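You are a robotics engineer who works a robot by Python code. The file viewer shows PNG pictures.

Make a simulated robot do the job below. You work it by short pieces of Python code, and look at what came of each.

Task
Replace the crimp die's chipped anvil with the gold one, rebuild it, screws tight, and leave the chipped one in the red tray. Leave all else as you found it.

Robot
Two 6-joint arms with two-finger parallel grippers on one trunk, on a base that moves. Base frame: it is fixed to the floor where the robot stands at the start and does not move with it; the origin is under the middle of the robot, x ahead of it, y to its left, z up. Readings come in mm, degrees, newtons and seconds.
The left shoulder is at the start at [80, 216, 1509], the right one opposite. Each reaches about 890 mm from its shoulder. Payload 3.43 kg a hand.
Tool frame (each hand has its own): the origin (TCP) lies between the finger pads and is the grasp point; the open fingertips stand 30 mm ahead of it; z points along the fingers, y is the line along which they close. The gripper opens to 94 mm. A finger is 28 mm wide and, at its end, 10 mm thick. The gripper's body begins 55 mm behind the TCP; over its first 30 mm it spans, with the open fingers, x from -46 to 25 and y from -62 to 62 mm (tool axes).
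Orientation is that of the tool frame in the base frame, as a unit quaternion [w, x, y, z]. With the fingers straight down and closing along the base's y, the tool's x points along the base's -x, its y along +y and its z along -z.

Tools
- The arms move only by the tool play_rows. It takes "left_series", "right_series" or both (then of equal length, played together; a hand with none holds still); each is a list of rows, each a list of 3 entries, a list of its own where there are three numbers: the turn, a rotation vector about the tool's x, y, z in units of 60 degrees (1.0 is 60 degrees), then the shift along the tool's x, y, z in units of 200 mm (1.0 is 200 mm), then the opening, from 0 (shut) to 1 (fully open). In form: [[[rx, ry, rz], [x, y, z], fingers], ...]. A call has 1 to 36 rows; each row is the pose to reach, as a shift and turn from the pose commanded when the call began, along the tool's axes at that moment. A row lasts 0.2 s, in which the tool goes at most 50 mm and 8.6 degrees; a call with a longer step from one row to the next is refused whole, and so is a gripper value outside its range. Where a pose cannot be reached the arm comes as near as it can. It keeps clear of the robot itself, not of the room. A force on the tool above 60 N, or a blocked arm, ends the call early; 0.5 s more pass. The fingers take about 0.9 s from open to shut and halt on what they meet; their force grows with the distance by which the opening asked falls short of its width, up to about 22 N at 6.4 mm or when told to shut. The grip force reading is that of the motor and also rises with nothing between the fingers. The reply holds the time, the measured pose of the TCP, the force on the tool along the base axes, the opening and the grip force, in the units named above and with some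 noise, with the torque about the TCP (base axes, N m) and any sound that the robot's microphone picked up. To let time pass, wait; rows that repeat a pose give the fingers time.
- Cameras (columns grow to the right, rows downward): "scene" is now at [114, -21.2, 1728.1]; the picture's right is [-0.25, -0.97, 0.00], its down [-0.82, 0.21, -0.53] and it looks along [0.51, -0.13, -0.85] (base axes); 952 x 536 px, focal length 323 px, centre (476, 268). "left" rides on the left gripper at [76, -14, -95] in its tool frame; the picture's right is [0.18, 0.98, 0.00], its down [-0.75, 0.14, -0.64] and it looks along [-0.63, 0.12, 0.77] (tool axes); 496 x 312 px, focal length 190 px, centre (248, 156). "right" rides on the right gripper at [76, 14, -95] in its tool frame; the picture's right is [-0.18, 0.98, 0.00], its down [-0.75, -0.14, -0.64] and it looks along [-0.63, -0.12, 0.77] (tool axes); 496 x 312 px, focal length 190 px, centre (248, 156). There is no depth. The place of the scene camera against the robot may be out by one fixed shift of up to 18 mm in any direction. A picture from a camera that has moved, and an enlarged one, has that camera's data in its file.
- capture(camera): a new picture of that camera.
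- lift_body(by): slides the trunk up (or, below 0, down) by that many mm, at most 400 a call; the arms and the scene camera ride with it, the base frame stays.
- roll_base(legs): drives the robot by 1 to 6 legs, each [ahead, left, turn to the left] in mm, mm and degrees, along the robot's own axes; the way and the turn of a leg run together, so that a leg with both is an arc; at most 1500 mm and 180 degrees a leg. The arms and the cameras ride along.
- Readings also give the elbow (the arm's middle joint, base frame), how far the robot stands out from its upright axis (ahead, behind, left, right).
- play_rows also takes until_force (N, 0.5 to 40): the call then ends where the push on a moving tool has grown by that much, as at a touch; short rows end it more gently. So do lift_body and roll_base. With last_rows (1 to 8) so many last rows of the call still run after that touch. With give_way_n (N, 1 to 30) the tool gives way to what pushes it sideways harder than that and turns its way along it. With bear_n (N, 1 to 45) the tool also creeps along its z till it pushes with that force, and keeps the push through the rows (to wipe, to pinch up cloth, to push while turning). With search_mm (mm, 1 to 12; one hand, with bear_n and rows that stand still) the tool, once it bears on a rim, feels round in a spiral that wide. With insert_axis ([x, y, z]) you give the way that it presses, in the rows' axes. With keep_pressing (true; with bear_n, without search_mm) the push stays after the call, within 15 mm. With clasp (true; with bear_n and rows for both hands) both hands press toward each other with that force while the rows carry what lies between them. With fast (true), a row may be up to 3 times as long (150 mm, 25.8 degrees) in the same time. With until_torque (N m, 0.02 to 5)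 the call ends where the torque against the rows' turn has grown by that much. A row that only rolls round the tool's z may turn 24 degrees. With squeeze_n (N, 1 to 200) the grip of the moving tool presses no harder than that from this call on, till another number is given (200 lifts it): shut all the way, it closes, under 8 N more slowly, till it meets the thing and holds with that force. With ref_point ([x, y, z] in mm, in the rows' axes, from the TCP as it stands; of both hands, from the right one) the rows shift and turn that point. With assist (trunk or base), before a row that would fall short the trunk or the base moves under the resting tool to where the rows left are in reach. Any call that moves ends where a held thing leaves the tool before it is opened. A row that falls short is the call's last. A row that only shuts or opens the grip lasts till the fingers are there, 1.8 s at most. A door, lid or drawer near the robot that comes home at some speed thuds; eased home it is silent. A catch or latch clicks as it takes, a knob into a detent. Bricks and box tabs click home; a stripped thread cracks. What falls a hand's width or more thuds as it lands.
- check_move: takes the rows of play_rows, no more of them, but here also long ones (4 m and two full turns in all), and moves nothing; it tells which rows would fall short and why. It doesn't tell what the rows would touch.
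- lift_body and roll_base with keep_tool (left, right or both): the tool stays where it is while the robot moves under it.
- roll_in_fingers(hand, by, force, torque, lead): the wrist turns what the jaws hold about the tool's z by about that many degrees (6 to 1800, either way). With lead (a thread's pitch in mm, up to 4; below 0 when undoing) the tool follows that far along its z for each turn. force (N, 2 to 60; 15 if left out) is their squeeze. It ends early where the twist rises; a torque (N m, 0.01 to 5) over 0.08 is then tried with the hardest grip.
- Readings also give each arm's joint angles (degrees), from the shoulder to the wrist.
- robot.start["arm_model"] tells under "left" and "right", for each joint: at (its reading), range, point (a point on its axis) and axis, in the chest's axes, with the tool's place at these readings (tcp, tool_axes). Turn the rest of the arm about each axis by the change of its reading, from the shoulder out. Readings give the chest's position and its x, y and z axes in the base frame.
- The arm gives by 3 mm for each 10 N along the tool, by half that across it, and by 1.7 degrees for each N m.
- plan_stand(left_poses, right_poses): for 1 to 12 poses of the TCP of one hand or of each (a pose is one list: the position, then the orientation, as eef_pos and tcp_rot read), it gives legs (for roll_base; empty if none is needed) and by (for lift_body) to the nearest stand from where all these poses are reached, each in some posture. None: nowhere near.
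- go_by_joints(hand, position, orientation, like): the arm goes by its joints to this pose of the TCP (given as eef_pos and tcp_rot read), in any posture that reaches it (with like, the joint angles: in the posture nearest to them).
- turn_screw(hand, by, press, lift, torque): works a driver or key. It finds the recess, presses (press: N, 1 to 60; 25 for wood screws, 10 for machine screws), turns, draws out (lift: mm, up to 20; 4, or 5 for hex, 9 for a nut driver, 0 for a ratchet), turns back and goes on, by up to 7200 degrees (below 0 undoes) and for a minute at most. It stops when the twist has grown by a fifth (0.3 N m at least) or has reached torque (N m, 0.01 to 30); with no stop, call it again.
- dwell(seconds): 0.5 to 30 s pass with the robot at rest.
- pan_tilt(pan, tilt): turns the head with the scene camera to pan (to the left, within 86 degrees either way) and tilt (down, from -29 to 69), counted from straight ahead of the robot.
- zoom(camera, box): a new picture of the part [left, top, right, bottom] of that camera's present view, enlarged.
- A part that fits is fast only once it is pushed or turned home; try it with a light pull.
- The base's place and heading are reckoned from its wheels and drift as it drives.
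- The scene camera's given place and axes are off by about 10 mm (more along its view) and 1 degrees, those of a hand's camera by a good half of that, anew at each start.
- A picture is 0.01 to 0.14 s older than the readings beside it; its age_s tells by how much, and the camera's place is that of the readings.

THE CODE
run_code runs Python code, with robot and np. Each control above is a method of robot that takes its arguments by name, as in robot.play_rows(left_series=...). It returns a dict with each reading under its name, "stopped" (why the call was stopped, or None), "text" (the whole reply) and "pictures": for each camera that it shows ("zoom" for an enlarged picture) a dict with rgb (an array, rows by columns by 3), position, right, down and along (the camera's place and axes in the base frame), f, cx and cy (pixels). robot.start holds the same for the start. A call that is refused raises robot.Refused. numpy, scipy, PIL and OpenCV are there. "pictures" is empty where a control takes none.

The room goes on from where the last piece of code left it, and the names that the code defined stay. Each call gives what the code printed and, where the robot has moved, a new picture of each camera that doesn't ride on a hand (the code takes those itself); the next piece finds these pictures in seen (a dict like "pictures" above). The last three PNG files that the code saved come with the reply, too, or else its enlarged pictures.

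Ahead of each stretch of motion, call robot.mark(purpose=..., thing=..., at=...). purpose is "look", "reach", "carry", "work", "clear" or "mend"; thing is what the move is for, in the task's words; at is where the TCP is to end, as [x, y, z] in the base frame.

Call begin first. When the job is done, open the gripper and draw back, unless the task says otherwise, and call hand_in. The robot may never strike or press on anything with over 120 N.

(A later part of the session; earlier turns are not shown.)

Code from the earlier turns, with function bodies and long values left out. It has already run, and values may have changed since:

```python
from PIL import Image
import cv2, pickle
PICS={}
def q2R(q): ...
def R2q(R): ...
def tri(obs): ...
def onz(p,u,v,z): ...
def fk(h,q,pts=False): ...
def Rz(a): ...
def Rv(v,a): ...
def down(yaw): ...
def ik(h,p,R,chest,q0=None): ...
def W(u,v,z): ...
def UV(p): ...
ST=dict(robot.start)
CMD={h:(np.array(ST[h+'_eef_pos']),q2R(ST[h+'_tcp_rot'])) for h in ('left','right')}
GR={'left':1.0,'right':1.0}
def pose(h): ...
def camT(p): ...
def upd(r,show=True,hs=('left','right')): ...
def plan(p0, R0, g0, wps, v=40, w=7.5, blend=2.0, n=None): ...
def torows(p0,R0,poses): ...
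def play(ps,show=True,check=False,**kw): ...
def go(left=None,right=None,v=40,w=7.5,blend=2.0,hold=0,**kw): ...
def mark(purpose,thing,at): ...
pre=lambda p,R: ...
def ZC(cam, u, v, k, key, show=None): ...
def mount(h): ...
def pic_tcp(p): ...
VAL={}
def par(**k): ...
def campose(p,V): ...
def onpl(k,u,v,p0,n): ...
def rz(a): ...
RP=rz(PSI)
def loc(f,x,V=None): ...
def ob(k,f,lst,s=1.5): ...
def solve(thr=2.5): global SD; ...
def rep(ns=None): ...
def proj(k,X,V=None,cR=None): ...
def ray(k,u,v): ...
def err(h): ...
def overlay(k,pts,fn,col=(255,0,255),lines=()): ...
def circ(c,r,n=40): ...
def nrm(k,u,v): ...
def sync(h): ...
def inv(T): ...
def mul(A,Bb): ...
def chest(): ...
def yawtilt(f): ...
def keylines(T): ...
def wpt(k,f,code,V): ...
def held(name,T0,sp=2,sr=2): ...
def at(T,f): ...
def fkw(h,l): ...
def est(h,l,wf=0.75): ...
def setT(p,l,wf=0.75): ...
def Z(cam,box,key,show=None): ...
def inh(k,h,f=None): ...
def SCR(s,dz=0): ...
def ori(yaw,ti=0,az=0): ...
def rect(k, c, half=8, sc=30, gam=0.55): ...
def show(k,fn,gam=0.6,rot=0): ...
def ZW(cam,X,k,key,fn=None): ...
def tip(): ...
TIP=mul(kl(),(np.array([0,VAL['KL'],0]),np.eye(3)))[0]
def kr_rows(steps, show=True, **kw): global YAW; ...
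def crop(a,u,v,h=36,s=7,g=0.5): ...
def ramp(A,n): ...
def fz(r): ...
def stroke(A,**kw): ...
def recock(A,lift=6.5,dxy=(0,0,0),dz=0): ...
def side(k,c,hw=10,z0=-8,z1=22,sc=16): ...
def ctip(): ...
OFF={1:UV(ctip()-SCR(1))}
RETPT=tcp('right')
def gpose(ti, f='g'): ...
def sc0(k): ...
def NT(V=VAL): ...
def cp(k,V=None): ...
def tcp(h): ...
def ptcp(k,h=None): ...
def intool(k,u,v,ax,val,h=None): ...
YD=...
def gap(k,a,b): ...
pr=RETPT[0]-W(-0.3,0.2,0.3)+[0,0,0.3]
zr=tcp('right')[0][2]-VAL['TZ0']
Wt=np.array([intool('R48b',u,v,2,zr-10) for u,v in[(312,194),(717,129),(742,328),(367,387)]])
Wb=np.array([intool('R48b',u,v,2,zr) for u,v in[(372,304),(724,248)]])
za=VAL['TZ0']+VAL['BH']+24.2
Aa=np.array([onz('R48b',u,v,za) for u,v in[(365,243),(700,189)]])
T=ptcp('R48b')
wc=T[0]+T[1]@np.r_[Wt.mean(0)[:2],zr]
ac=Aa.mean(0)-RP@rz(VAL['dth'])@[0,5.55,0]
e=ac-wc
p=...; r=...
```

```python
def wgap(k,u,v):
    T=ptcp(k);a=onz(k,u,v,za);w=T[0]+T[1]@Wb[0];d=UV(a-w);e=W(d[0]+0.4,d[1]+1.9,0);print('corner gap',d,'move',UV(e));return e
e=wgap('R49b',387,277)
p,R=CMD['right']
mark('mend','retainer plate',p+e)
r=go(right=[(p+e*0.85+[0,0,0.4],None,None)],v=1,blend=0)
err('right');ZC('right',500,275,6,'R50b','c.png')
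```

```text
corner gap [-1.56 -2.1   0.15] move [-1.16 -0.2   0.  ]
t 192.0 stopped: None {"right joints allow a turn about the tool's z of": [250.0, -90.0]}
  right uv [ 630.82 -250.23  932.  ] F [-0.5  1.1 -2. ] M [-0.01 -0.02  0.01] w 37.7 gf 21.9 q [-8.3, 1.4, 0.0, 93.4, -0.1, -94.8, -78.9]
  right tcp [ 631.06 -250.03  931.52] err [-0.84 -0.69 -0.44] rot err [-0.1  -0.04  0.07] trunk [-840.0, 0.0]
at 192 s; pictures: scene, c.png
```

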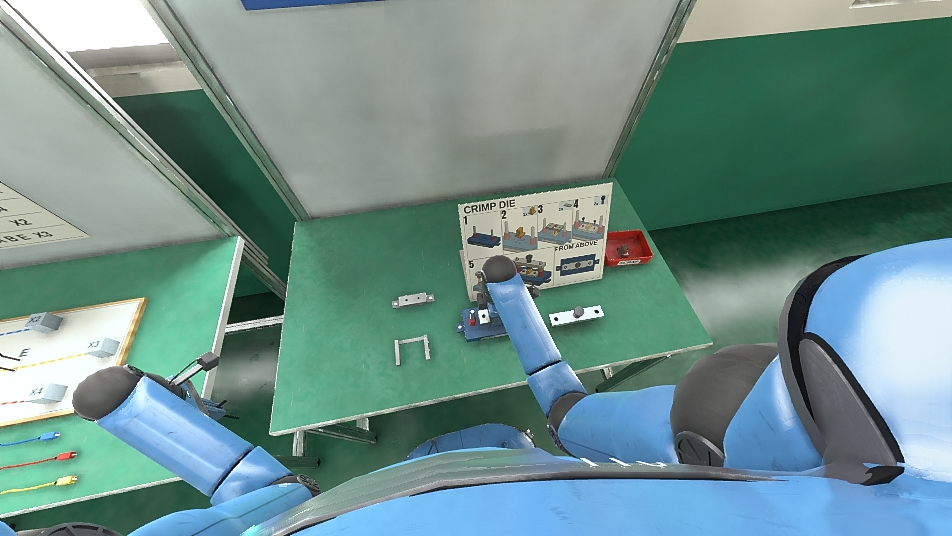

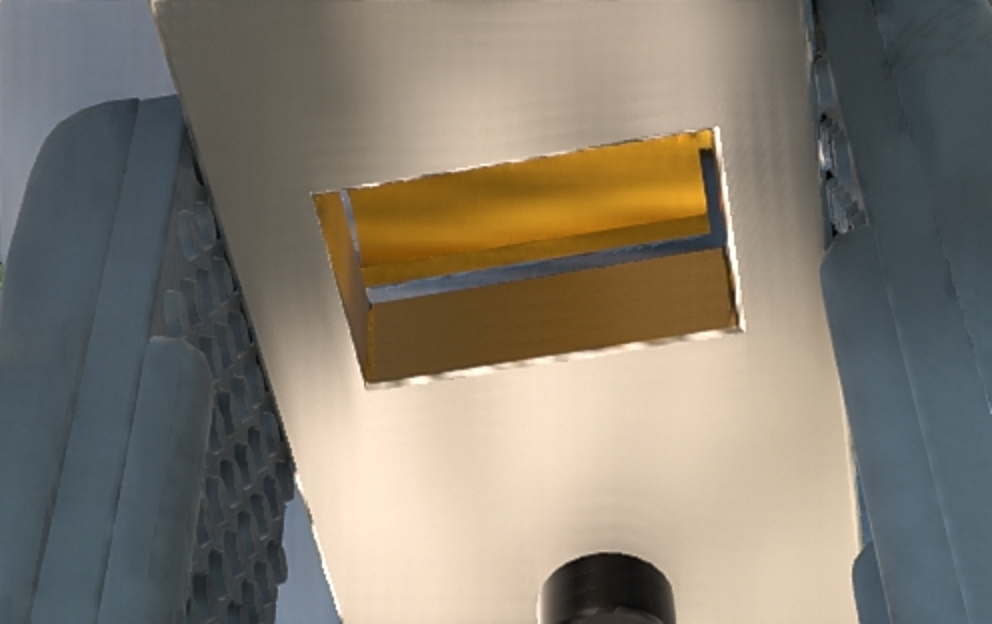

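```python
e=W(0.2,0.25,0);p,R=CMD['right']
mark('carry','retainer plate',p+e-[0,0,24])
r=go(right=[(p+e+[0,0,-0.1],None,None,0.35),(p+e+[0,0,-3],None,None,1.0),(p+e+[0,0,-21],None,None,4),(p+e+[0,0,-26],None,None,2)],blend=0,until_force=6)
err('right');ZC('right',505,270,2.4,'R51a','a.png');ZC('right',500,275,6,'R51b','c.png')
print('plate above base',tcp('right')[0][2]-zr-VAL['TZ0']-VAL['BH'])
```

```text
t 194.6 stopped: None {"right joints allow a turn about the tool's z of": [250.0, -90.0]}
  right uv [ 630.87 -248.36  906.9 ] F [-0.28 -1.59  2.8 ] M [0.13 0.12 0.04] w 37.7 gf 22.3 q [-8.2, 1.8, 0.0, 88.6, 0.1, -90.5, -78.9]
  right tcp [ 631.02 -249.52  907.32] err [-1.08 -0.44  1.36] rot err [0.1  0.05 0.02] trunk [-840.0, 0.0]
plate above base -0.17241619057216795
at 195 s; pictures: scene, a.png, c.png
```

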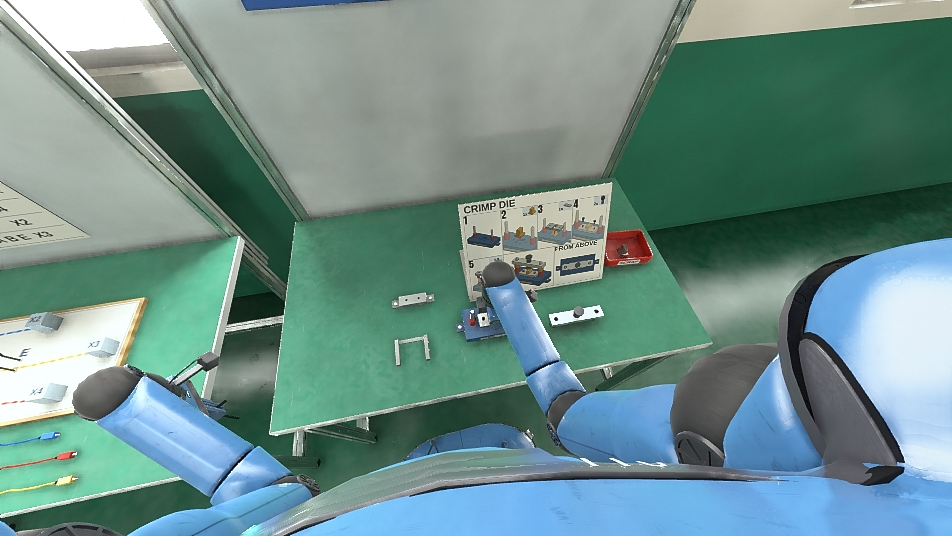

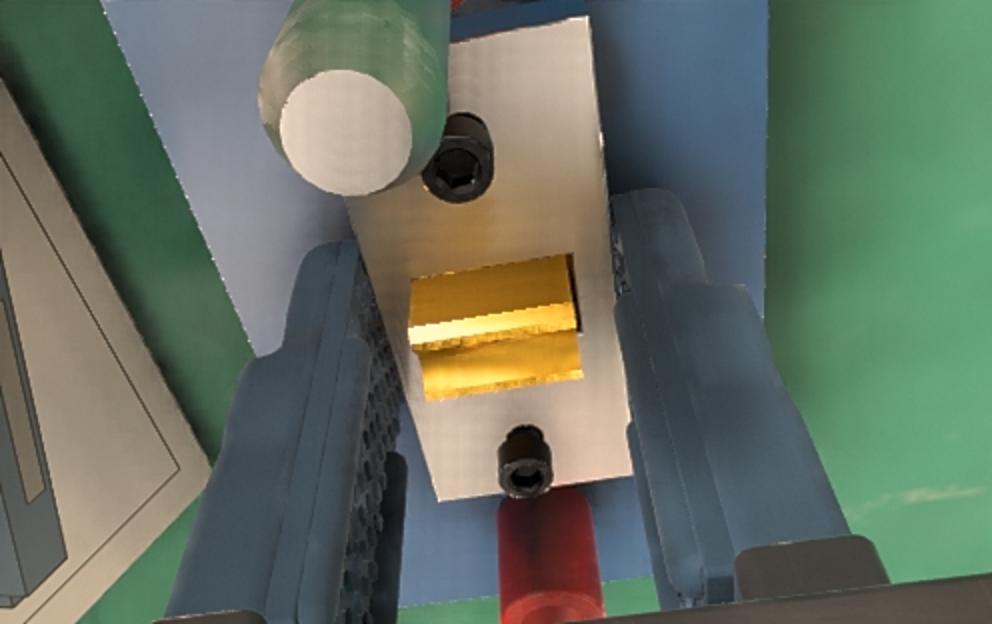

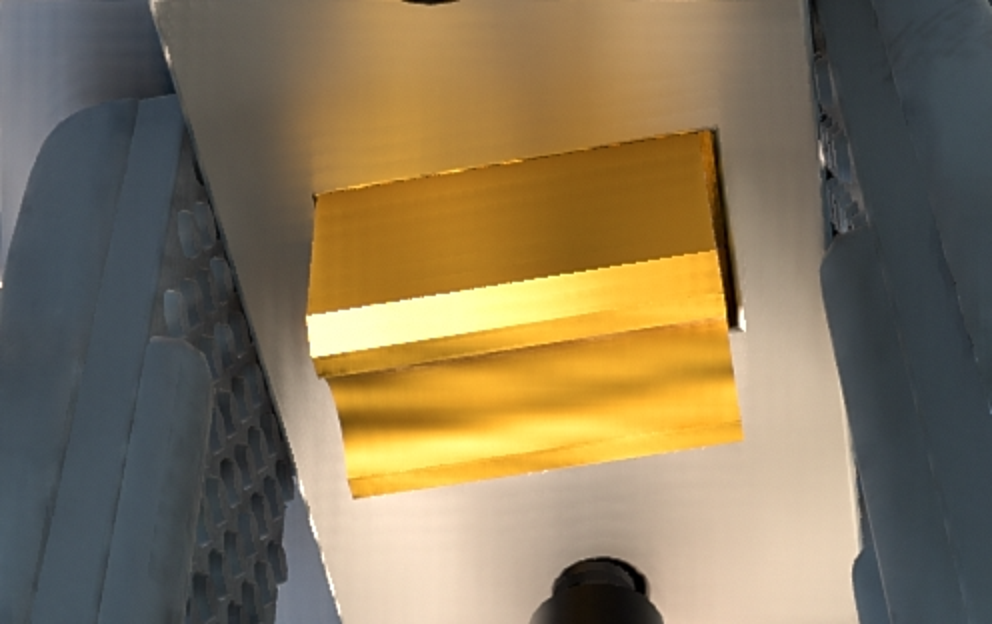

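```python
def edge(k,c,n,t,hl=6,hw=3.0):
    # position of the strongest edge along n near die point c, averaged along t
    s=np.arange(-hw,hw,.05);q=np.linspace(-hl,hl,41);Rd=RP@rz(VAL['dth'])
    X=loc('d',c)+s[:,None,None]*(Rd@n)+q[None,:,None]*(Rd@t)
    uv=proj(k,X)/2-.5
    im=cv2.remap(PICS[k]['rgb'].astype('f4'),uv[...,0].astype('f4'),uv[...,1].astype('f4'),cv2.INTER_LINEAR).mean(1)
    a,b=im[:12].mean(0),im[-12:].mean(0);f=np.clip((im-a)@(b-a)/((b-a)@(b-a)),0,1)
    return s[-1]-(f>.5).sum()*.05
V=VAL
def retoff(k):
    U,Vv=[1,0,0],[0,1,0]
    bu=[edge(k,[-V['BA'],-25,V['BH']],U,Vv),edge(k,[V['BA'],-25,V['BH']],U,Vv)];bv=[edge(k,[25,V['BB'],V['BH']],Vv,U,5,4),edge(k,[-22,V['BB'],V['BH']],Vv,U,3,4)]
    ru=[edge(k,[-V['RA'],-30,V['RZ']],U,Vv),edge(k,[V['RA'],36,V['RZ']],U,Vv,3,2)];rv=[edge(k,[13,V['RB'],V['RZ']],Vv,U,3),edge(k,[-11,-V['RB'],V['RZ']],Vv,U,4,2)]
    print(k,np.array(bu),np.array(bv),np.array(ru),np.array(rv),'offset u,v',round(np.mean(ru)-np.mean(bu),2),round(np.mean(rv)-np.mean(bv),2))
for k in('R28a','R29a','R51a'): retoff(k)
for k,u,v in[('R28a',367,168),('R29a',371,139),('R51a',346,132)]: print(k,UV(onz(k,u,v,V['TZ0']+V['PZ'])-loc('d',[0,-V['PB'],V['PZ']])))
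```

```text
R28a [-0.25 -0.35] [-0.35 -0.75] [-0.3  -0.45] [-0.2  -0.25] offset u,v -0.07 0.33
R29a [-0.15 -0.1 ] [0.65 0.7 ] [0.3 0.6] [0.55 0.15] offset u,v 0.58 -0.32
R51a [ 0.1 -0. ] [-0.65 -0.95] [-0.9 -0.6] [-0.65 -0.6 ] offset u,v -0.8 0.18
R28a [-0.53 -0.56  0.  ]
R29a [-0.54  0.02  0.  ]
R51a [-0.23 -0.77  0.  ]
at 195 s; pictures: none, as the robot has not moved
```

```python
p,R=CMD['right']
r=go(right=[(p+W(0.4,0,1.1),None,None)],v=1,blend=0)
ZC('right',505,270,2.4,'R52a','a.png');retoff('R52a');err('right');
```

```text
t 195.1 stopped: None {"right joints allow a turn about the tool's z of": [250.0, -90.0]}
  right uv [ 630.87 -248.36  906.9 ] F [-0.51  0.05  1.4 ] M [0.08 0.05 0.04] w 37.7 gf 22.0 q [-8.3, 1.8, 0.0, 88.6, 0.1, -90.5, -78.9]
R52a [0.15 0.05] [-0.15 -0.55] [-0.7 -0.6] [-0.25 -0.15] offset u,v -0.75 0.15
  right tcp [ 631.06 -249.04  907.26] err [-1.44  0.04  0.2 ] rot err [0.1  0.05 0.1 ] trunk [-840.0, 0.0]
at 195 s; pictures: scene, a.png
```

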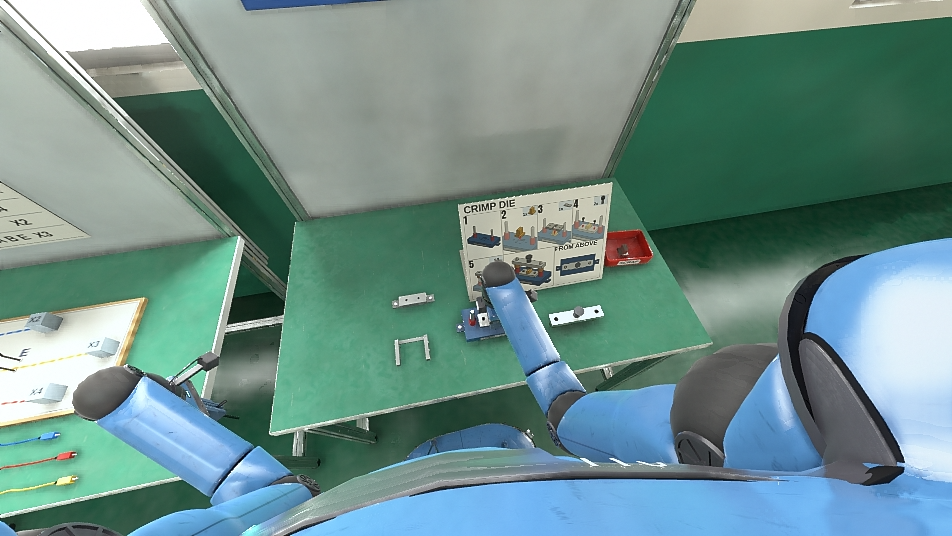

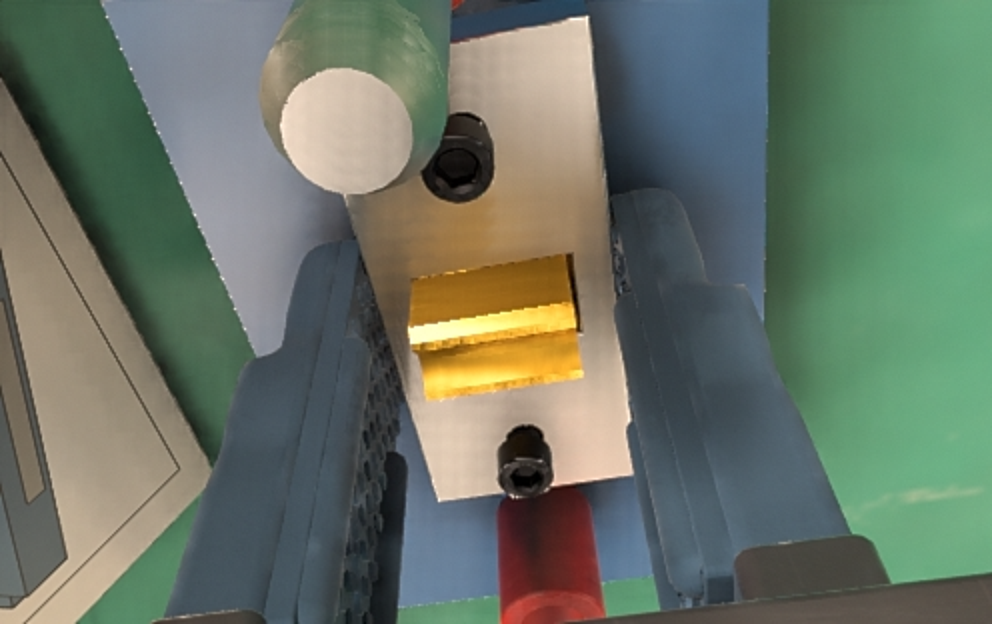

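```python
def retoff(k):
    U,Vv=[1,0,0],[0,1,0]
    bu=[edge(k,[-V['BA'],-25,V['BH']],U,Vv),edge(k,[V['BA'],-25,V['BH']],U,Vv)];bv=[edge(k,[25,V['BB'],V['BH']],Vv,U,5,4),edge(k,[-22,V['BB'],V['BH']],Vv,U,3,4)]
    ru=[edge(k,[-V['RA'],-30,V['RZ']],U,Vv),edge(k,[V['RA'],36,V['RZ']],U,Vv,3,2)];rv=[edge(k,[13,V['RB'],V['RZ']],Vv,U,3),edge(k,[-11,-V['RB'],V['RZ']],Vv,U,4,2)]
    o=np.mean(ru)-np.mean(bu),np.mean(rv)-np.mean(bv);print(k,np.array(bu),np.array(bv),np.array(ru),np.array(rv),'offset u,v',np.array(o));return o
for dz in(0.7,0.2,0):
    p,R=CMD['right']
    r=go(right=[(p+W(0.35,0,dz),None,None)],v=1,blend=0,hold=1)
    ZC('right',505,270,2.4,'R53a','a.png')
    if retoff('R53a')[0]>-0.3: break
err('right');
```

```text
t 196.1 stopped: None {"right joints allow a turn about the tool's z of": [250.0, -90.0]}
  right uv [ 632.16 -249.6   908.7 ] F [-0.76 -1.44  1.5 ] M [0.07 0.07 0.02] w 37.7 gf 22.0 q [-8.3, 1.9, 0.0, 88.5, 0.0, -90.5, -78.9]
R53a [-0.05  0.1 ] [ 0.15 -0.1 ] [-0.    0.35] [-0.2 -0.4] offset u,v [ 0.15 -0.32]
  right tcp [ 631.91 -249.47  907.77] err [-0.94 -0.38  0.01] rot err [0.03 0.04 0.1 ] trunk [-840.0, 0.0]
at 196 s; pictures: scene, a.png
```

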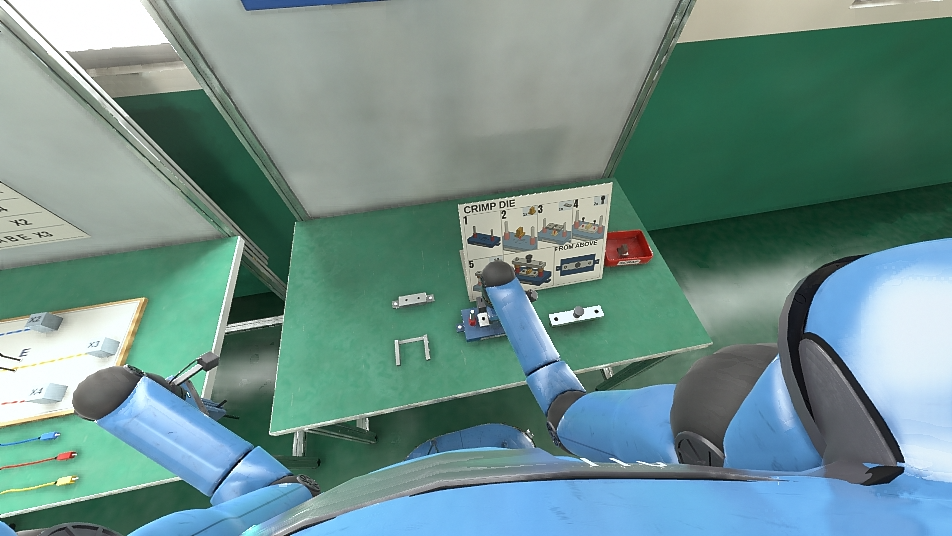

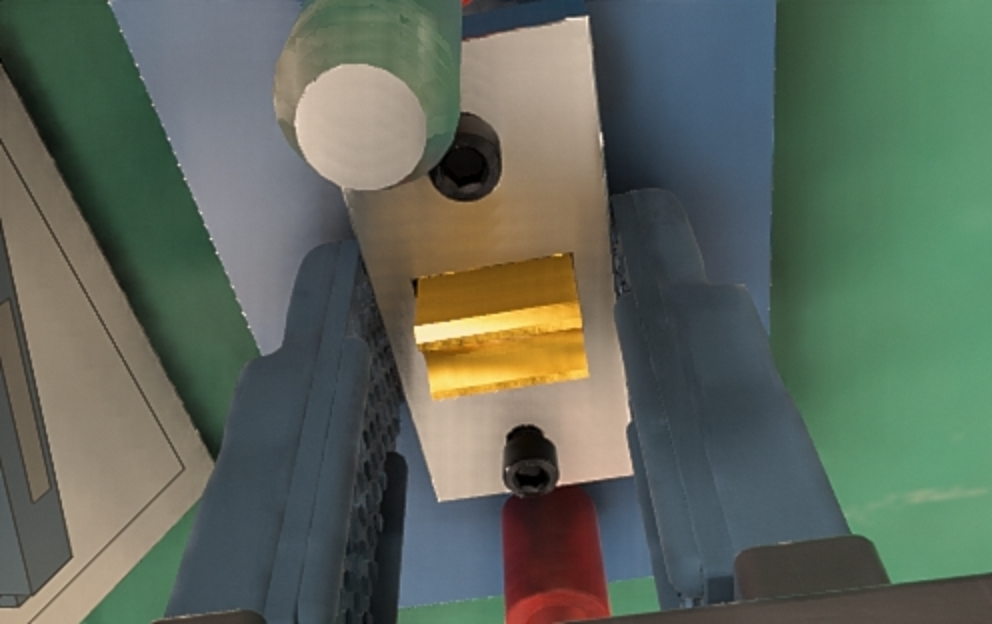

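```python
p,R=CMD['right']
mark('clear','retainer plate',p+[0,0,85])
r=go(right=[(None,None,0.62)],blend=0,show=False)
ZC('right',505,270,2.4,'R54a');retoff('R54a')
sync('left')
RPARK=(W(530,-470,990),ori(90,22,0))
wr=[(p+[0,0,30],None,None,14),(p+W(-25,-10,85),None,0.65,25),(W(560,-400,995),ori(90,12,0),None),(*RPARK,None,5)]
RL=down(YD+100);pl=SCR(1,24)-RL@TIP
wl=[(W(520,250,1018),None,None,30),(W(570,0,1022),RL,None),(W(590,-215,1022),None,None),(pl,None,None,14)]
mark('carry','hex key to the left screw',pl)
r=go(right=wr,left=wl,v=44,w=8.2,check=True,hold=1)
if r:
    YAW=100.;SIDE=1;err('left');print(UV(tip()-SCR(1)))
    ZC('left',500,160,6,'L55b');show('L55b','b.png');ZW('left',SCR(-1,4),6,'L55c')
    Image.fromarray(np.hstack([rect('L55b',SCR(1,4)),rect('L55c',SCR(-1,4))])).save('a.png')
    ZW('right',SCR(1),6,'R55a');show('R55a','c.png',0.8,2)
```

```text
R54a [0.3 0.3] [ 0.25 -0.15] [0.45 0.6 ] [-0.  -0.2] offset u,v [ 0.23 -0.15]
27 rows: right hand would fall short: row 24, 25, 26, 27 (row 24: joint 5 at its end (1 is at the shoulder); short by 6.0 mm and 1.0 degrees; no clear posture reaches the last pose from here; it does with the base -71.0 mm ahead and 71.0 to the left; it does with the tool turned by [4.0, -13.0, -6.0] degrees about the base axes; with assist the robot looks for a place from which the rows are in reach)
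at 197 s; pictures: scene, 543_zoom.png
```

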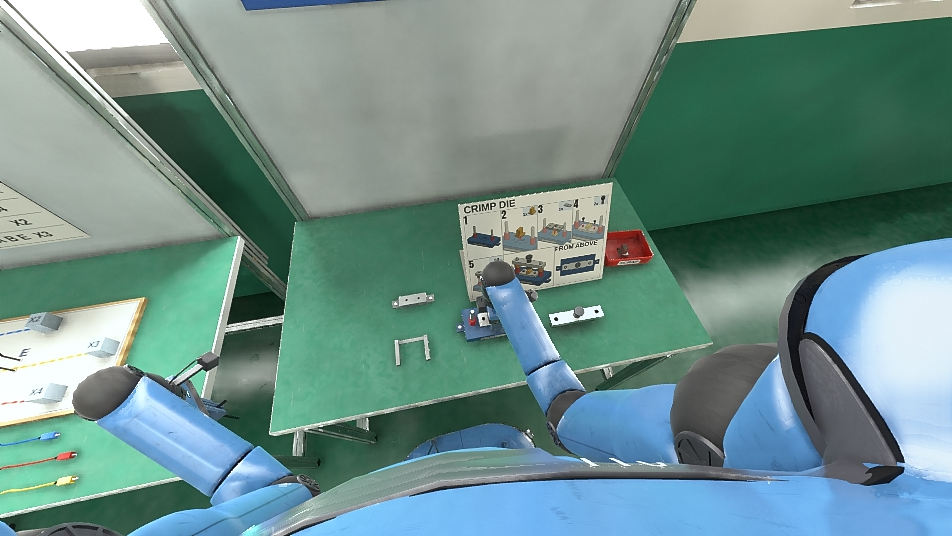

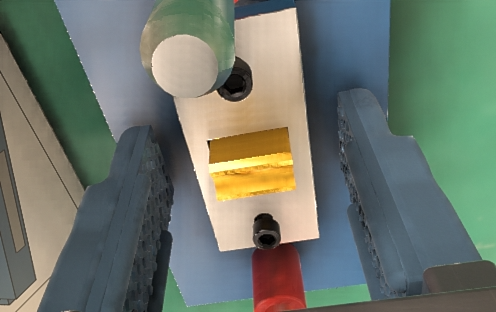

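```python
RPARK=(W(540,-470,975),ori(82,21,-20))
wr=[(p+[0,0,30],None,None,14),(p+W(-25,-10,88),None,0.65,25),(W(565,-390,995),ori(87,10,-20),None),(*RPARK,None,14)]
n=max(len(plan(*CMD[h],GR[h],x,44,8.2,2.)) for h,x in(('left',wl),('right',wr)))
print([round(np.linalg.norm((a[0]-b[0])[:2])) for a,b in zip(plan(*CMD['left'],0,wl,44,8.2,2.,n),plan(*CMD['right'],.62,wr,44,8.2,2.,n))])
mark('carry','hex key to the left screw',pl)
r=go(right=wr,left=wl,v=44,w=8.2,check=True,hold=1)
if r:
    YAW=100.;SIDE=1;err('left');print(UV(tip()-SCR(1)))
    ZC('left',500,160,6,'L55b');show('L55b','b.png');ZW('left',SCR(-1,4),6,'L55c')
    Image.fromarray(np.hstack([rect('L55b',SCR(1,4)),rect('L55c',SCR(-1,4))])).save('a.png')
    ZW('right',SCR(1),6,'R55a');show('R55a','c.png',0.8,2)
```

```text
[641, 621, 592, 563, 535, 502, 467, 440, 424, 413, 400, 380, 351, 319, 287, 257, 240, 243, 254, 262, 264]
22 rows: every row is in reach
t 201.7 stopped: None {"left joints allow a turn about the tool's z of": [310.0, -30.0], "right joints allow a turn about the tool's z of": [290.0, -50.0]}
  left uv [ 630.84 -221.76 1015.2 ] F [-0.02 -0.41 -0.1 ] M [-0.01 -0.02  0.04] w 4.3 gf 21.8 q [-44.0, 24.8, 0.0, 76.4, 0.1, -101.1, 141.3]
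  right uv [ 539.42 -469.72  973.7 ] F [ 0.24  0.45 -0.5 ] M [ 0.01 -0.03  0.02] w 60.9 gf 0.0 q [44.6, -3.9, 0.0, 104.3, 20.2, -107.7, -119.1]
  left tcp [ 630.99 -221.93 1015.06] err [-0.39  0.12  0.07] rot err [-0.13 -0.01 -0.1 ] trunk [-840.0, 0.0]
[-0.38 -0.1  24.07]
at 202 s; pictures: scene, b.png, a.png, c.png
```

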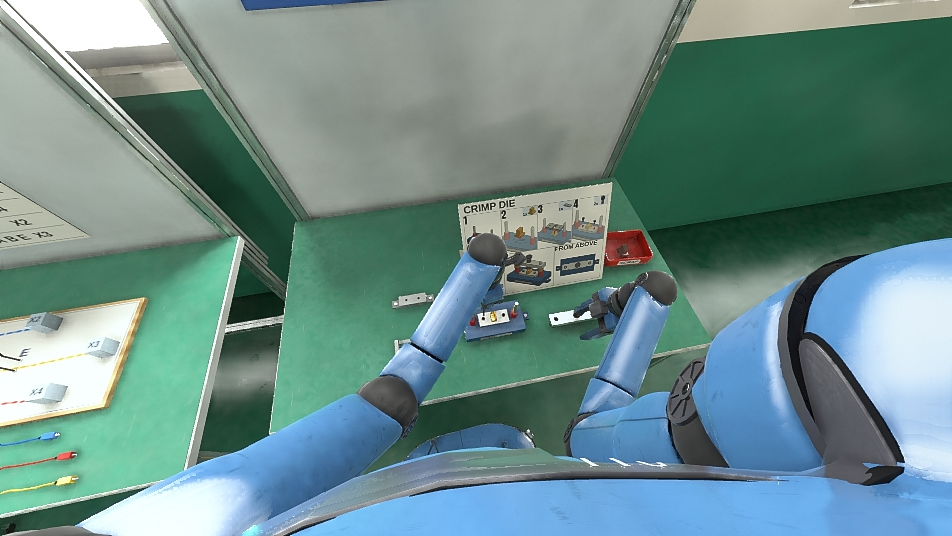

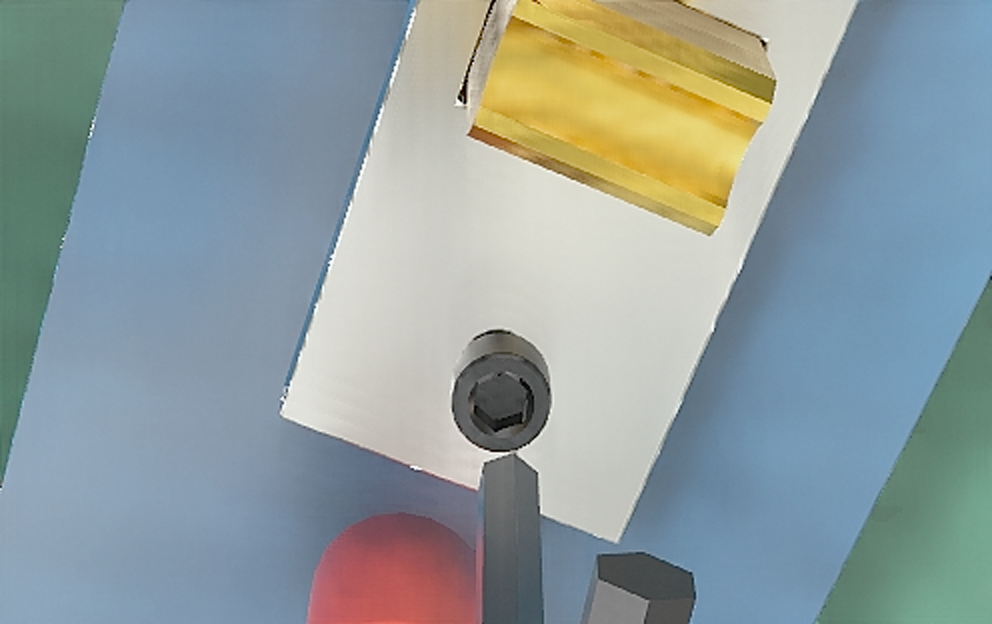

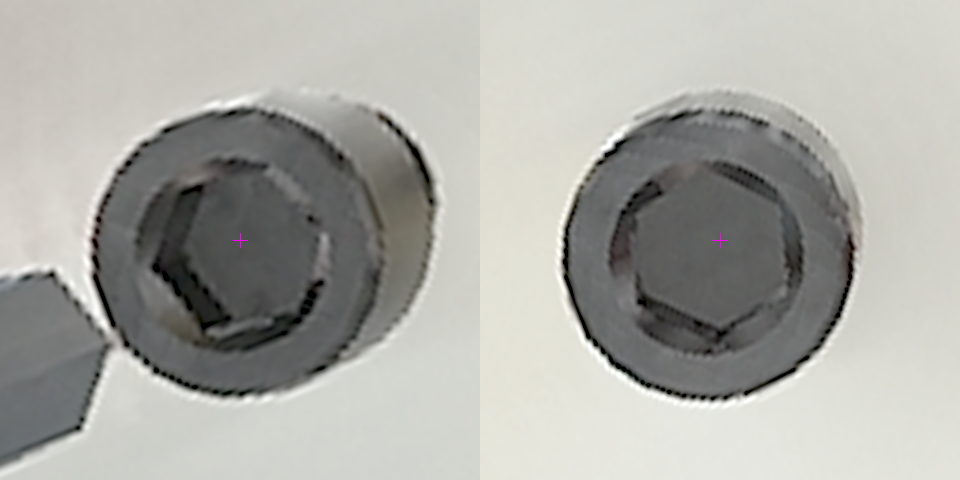

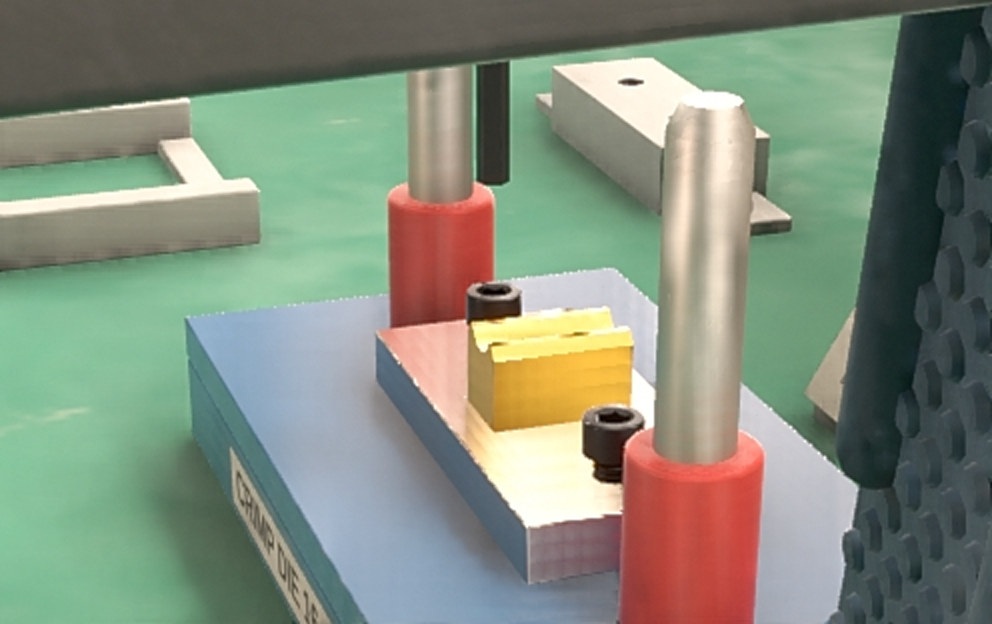

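```python
d=W(-0.05,0.25,0)
mark('work','left screw',SCR(1,0.5)-CMD['left'][1]@TIP)
r=kr_rows([(-1,d+[0,0,-z]) for z in(4,10,15,18,20.3,22.5,24.8)])
ims=[side('R55a',SCR(1))]
if fz(r)<8.5 and (tip()-SCR(1))[2]<1.7:
    r=stroke(-302,until_torque=0.15)
    ZW('right',SCR(1),6,'R56a');ims.append(side('R56a',SCR(1)))
Image.fromarray(np.hstack(ims)).save('a.png')
ZC('left',500,160,6,'L56b');show('L56b','b.png')
```

```text
t 203.3 yaw 99.0 q7 140.5 tip [0.68 0.3  0.59] F [ 0.14 -0.57  2.  ] M [ 0.01 -0.09  0.  ] w 4.3  
t 206.5 yaw -203.0 q7 -161.6 tip [-0.53  0.98 -0.84] F [-0.68  0.52  3.5 ] M [0.04 0.02 0.02] w 4.3
at 207 s; pictures: scene, a.png, b.png
```

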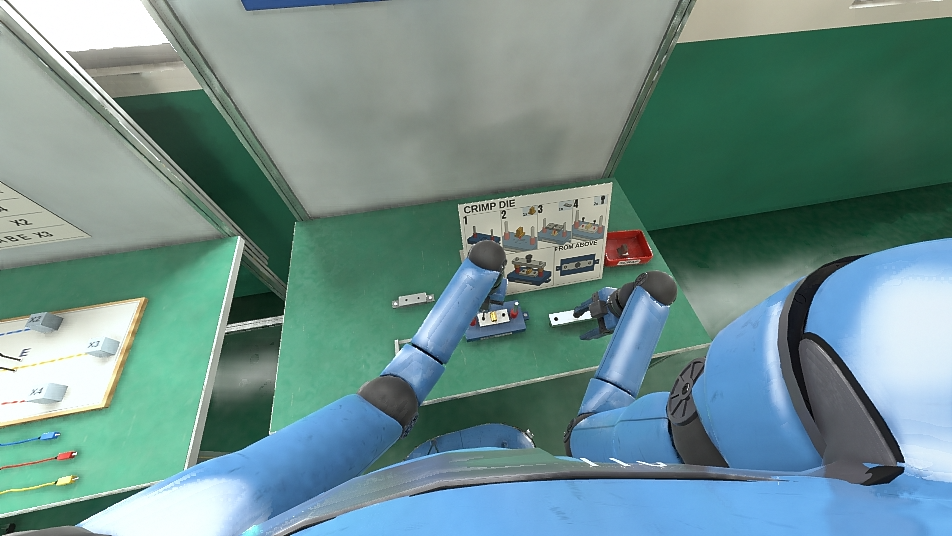

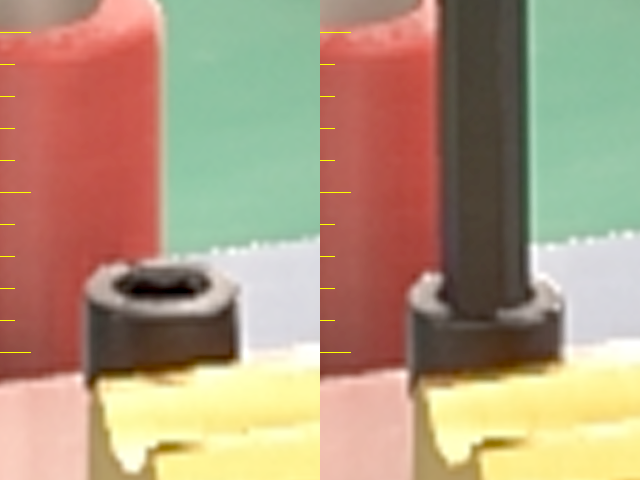

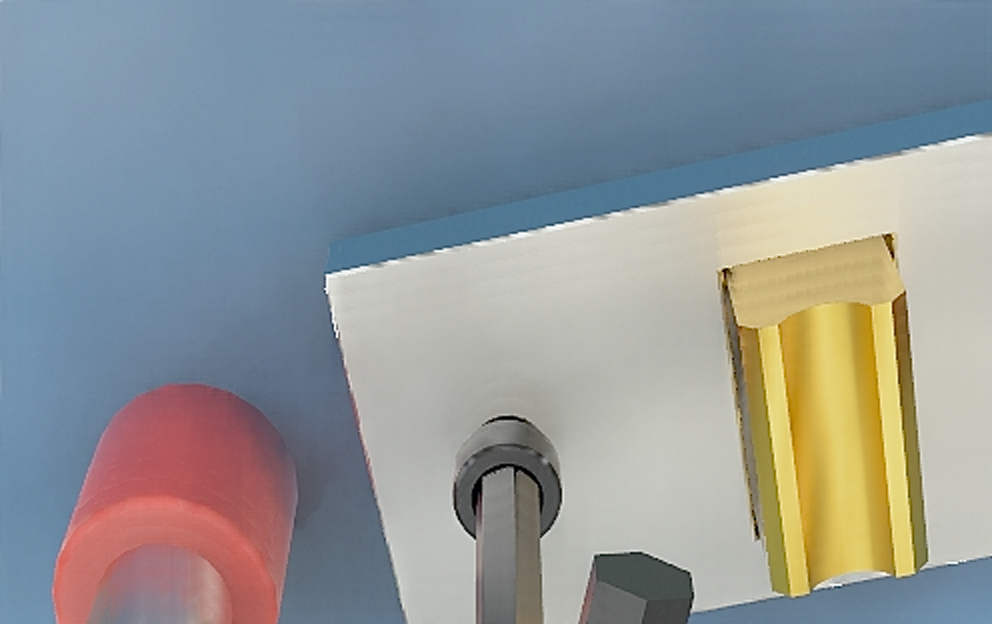

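```python
for i in range(3):
    r=recock(302)
    if fz(r)>8.5: print('not seated');break
    r=stroke(-302,until_torque=0.15)
    ZW('right',SCR(1),6,'R57a');ims.append(side('R57a',SCR(1)))
    if r['stopped'] or fz(r)>9: break
Image.fromarray(np.hstack(ims)).save('a.png')
```

```text
t 210.4 yaw 99.0 q7 140.3 tip [ 0.35  0.24 -0.12] F [0.66 0.11 3.2 ] M [-0.01 -0.11  0.06] w 4.3  
t 213.6 yaw -203.0 q7 -161.5 tip [-0.16  0.63 -1.16] F [-0.35  0.21  3.2 ] M [ 0.07  0.05 -0.03] w 4.3  
t 217.4 yaw 99.0 q7 140.2 tip [-0.02  0.83  2.54] F [-0.8   0.46  9.  ] M [0.12 0.07 0.01] w 4.3  
not seated
at 217 s; pictures: scene, a.png
```

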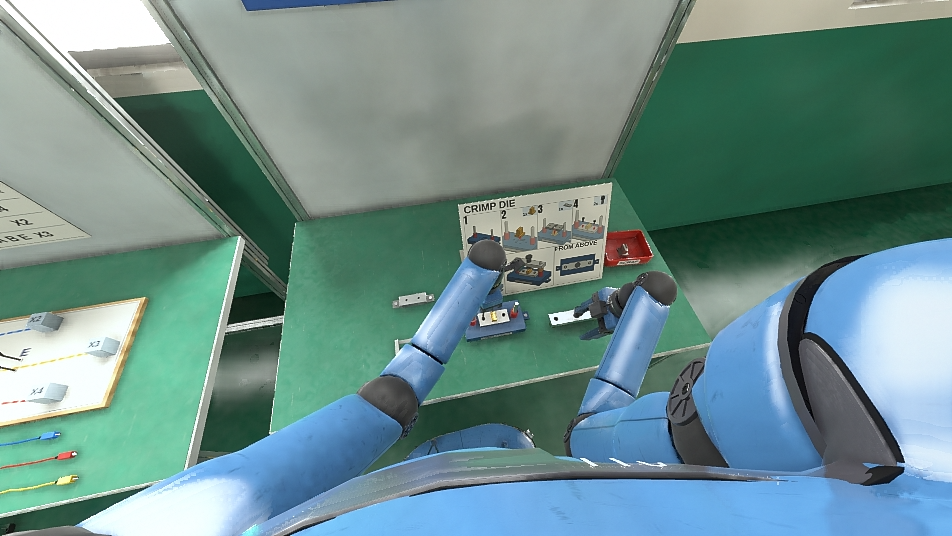

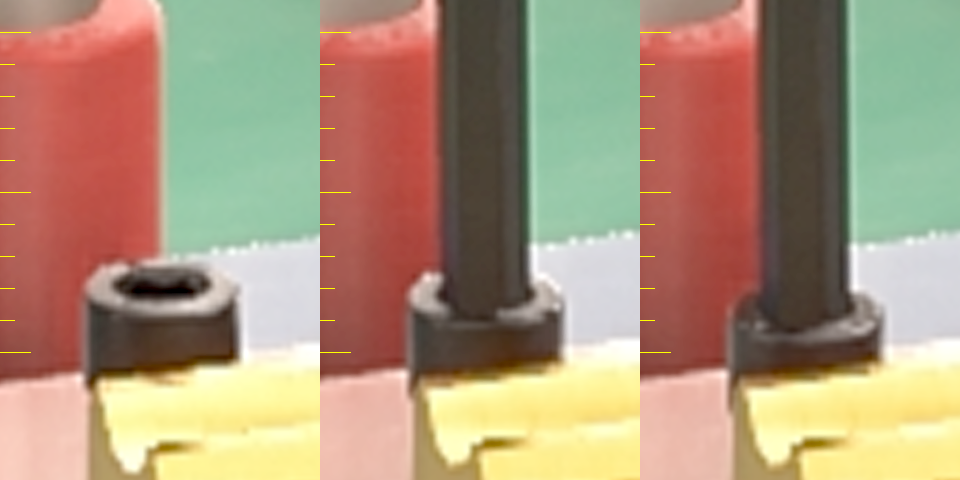

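```python
ZC('left',500,160,6,'L58b');show('L58b','b.png');ZW('right',SCR(1),6,'R58a')
Image.fromarray(np.hstack([rect('L58b',np.r_[tip()[:2],SCR(1,2.3)[2]]),side('R58a',SCR(1))])).save('a.png')
```

```text
at 217 s; pictures: b.png, a.png
```

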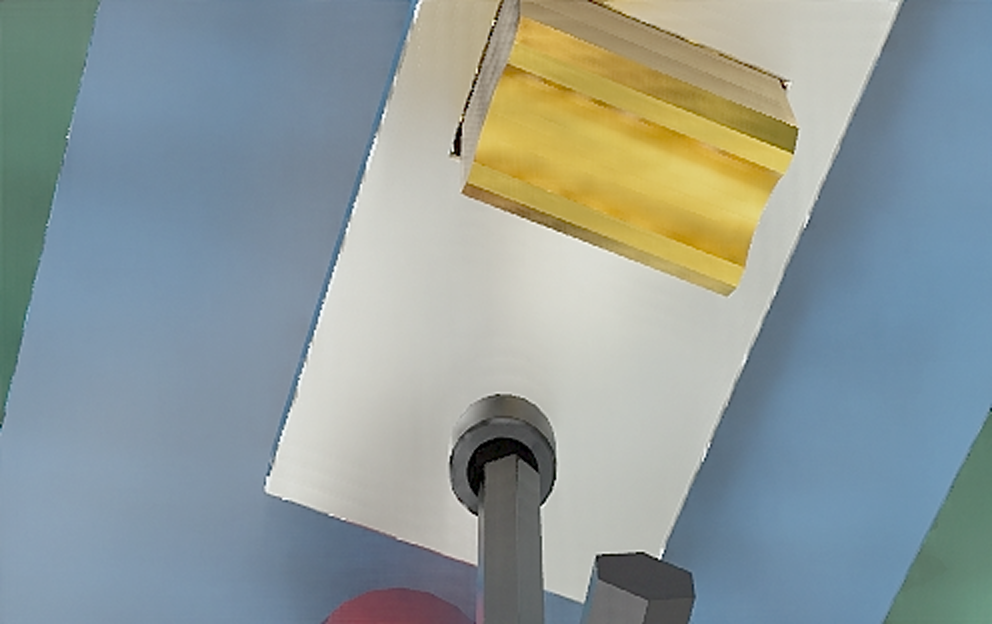

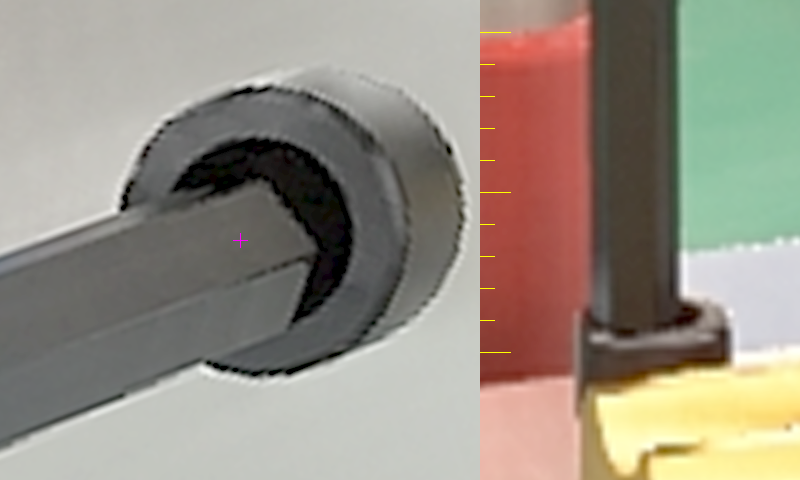

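```python
d=W(0.5,-0.6,0)
mark('mend','left screw',CMD['left'][0]+d)
r=kr_rows([(0,[0,0,3]),(0,[0,0,5.5]),(0,d+[0,0,5.5]),(0,d+[0,0,3]),(0,d)])
ZC('left',500,160,6,'L59b');show('L59b','b.png')
if fz(r)<6.5 and (tip()-SCR(1))[2]<0.3:
    mark('work','left screw',CMD['left'][0])
    for i in range(2):
        r=stroke(-302,until_torque=0.15)
        ZW('right',SCR(1),6,'R57a');ims.append(side('R57a',SCR(1)))
        if r['stopped'] or fz(r)>9 or i==1: break
        r=recock(302)
        if fz(r)>7: print('not seated');break
Image.fromarray(np.hstack(ims)).save('a.png')
```

```text
t 218.7 yaw 99.0 q7 140.0 tip [ 1.31 -0.29 -0.63] F [ 0.04 -0.54  1.  ] M [-0.03  0.03  0.  ] w 4.3  
t 222.0 yaw -203.0 q7 -161.6 tip [-0.48  0.27 -2.1 ] F [-2.14  1.19  0.7 ] M [0.05 0.11 0.05] w 4.3  
t 225.9 yaw 99.0 q7 140.6 tip [ 0.58  0.27 -2.09] F [ 0.82 -0.05  2.3 ] M [ 0.01 -0.08 -0.01] w 4.3  
t 229.1 yaw -203.0 q7 -161.5 tip [-0.09  0.11 -2.57] F [-1.39 -0.09  3.1 ] M [ 0.01 -0.03  0.04] w 4.3
at 229 s; pictures: scene, b.png, a.png
```

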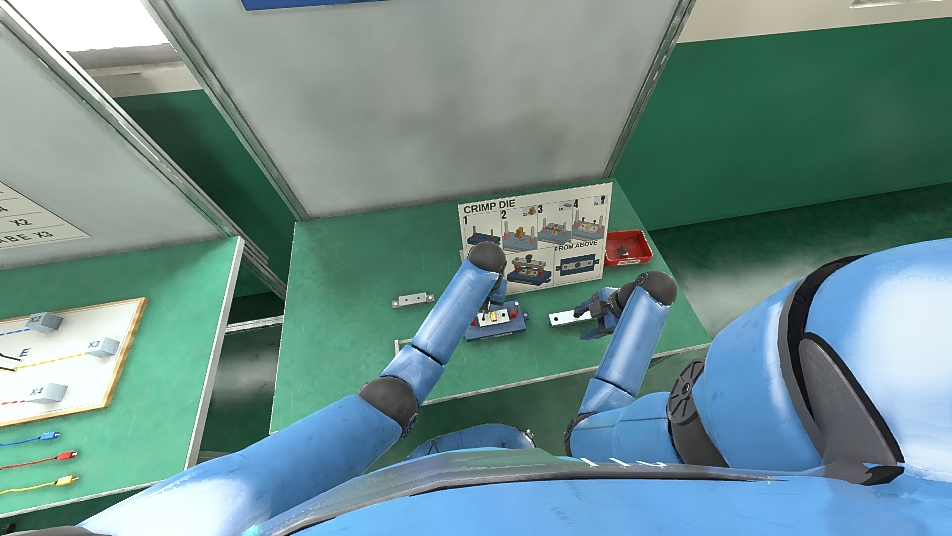

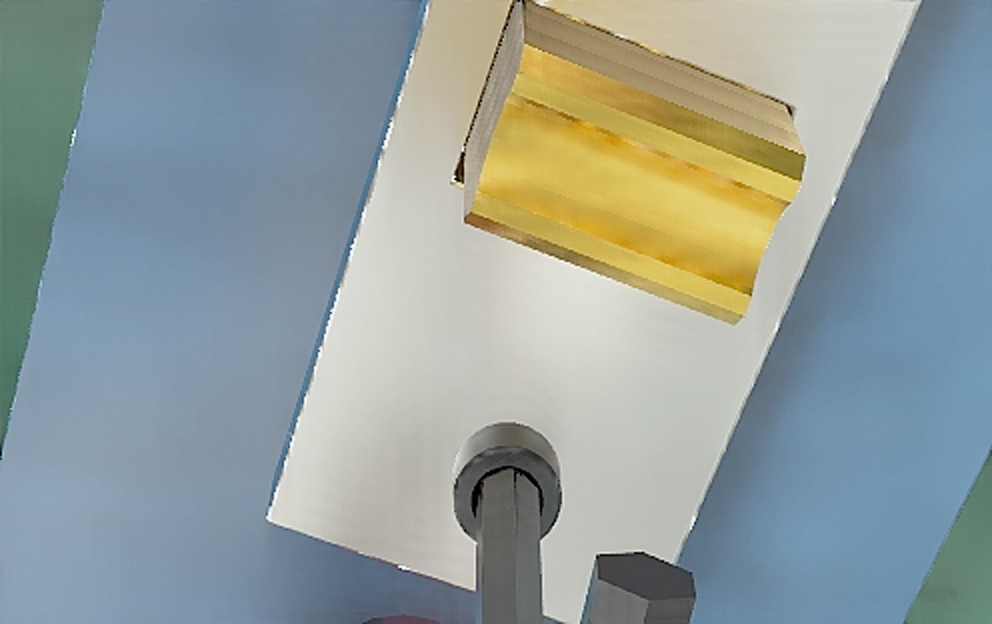

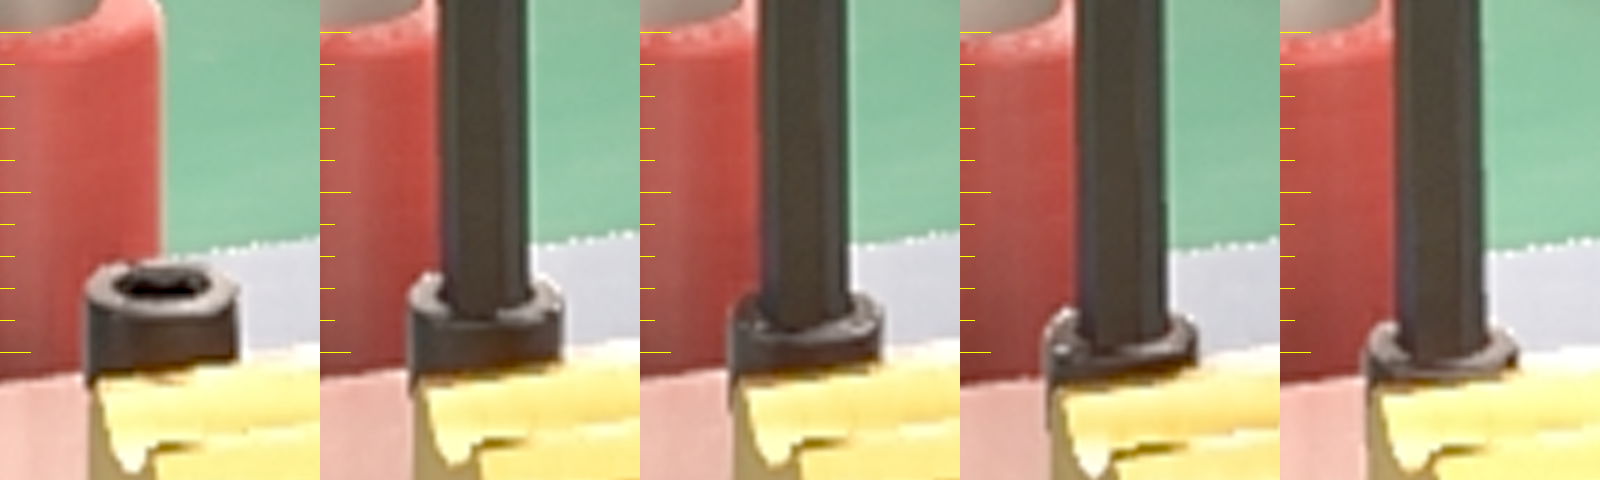

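```python
OFF[1]=UV(ctip()-SCR(1));print(OFF[1]);PH={1:YAW}
def hop(A,D,top,zend):
    n=int(np.ceil(abs(A)/24.5))+1;z0=(ctip()-SCR(1))[2]
    st=[(0,[0,0,3]),(0,[0,0,8])]
    for i,a in enumerate(ramp(A,n)):
        f=np.clip((i-1)/(n-5),0,1);f=f*f*(3-2*f)
        z=min(top-z0,8+5*(i+1)) if i<n-3 else top-z0+(zend-top)*(i-(n-4))/3
        st.append((a,D*f+[0,0,z]))
    return kr_rows(st+[st[-1]],fast=True)
mark('reach','right screw',SCR(-1,7)-CMD['left'][1]@TIP)
SIDE=-1;r=hop(325.5,SCR(-1)-SCR(1),17,7)
ZC('left',500,160,6,'L60b');show('L60b','b.png');ZW('right',SCR(-1),6,'R60a')
Image.fromarray(np.hstack([rect('L60b',np.r_[tip()[:2],SCR(1,3.9)[2]]),side('R60a',SCR(-1))])).save('a.png')
```

```text
[ 0.45 -0.35 -4.16]
t 233.1 yaw 122.5 q7 168.1 tip [ 1.52 -0.32  7.83] F [-0.04  0.22  0.5 ] M [-0.02 -0.    0.01] w 4.3
at 233 s; pictures: scene, b.png, a.png
```

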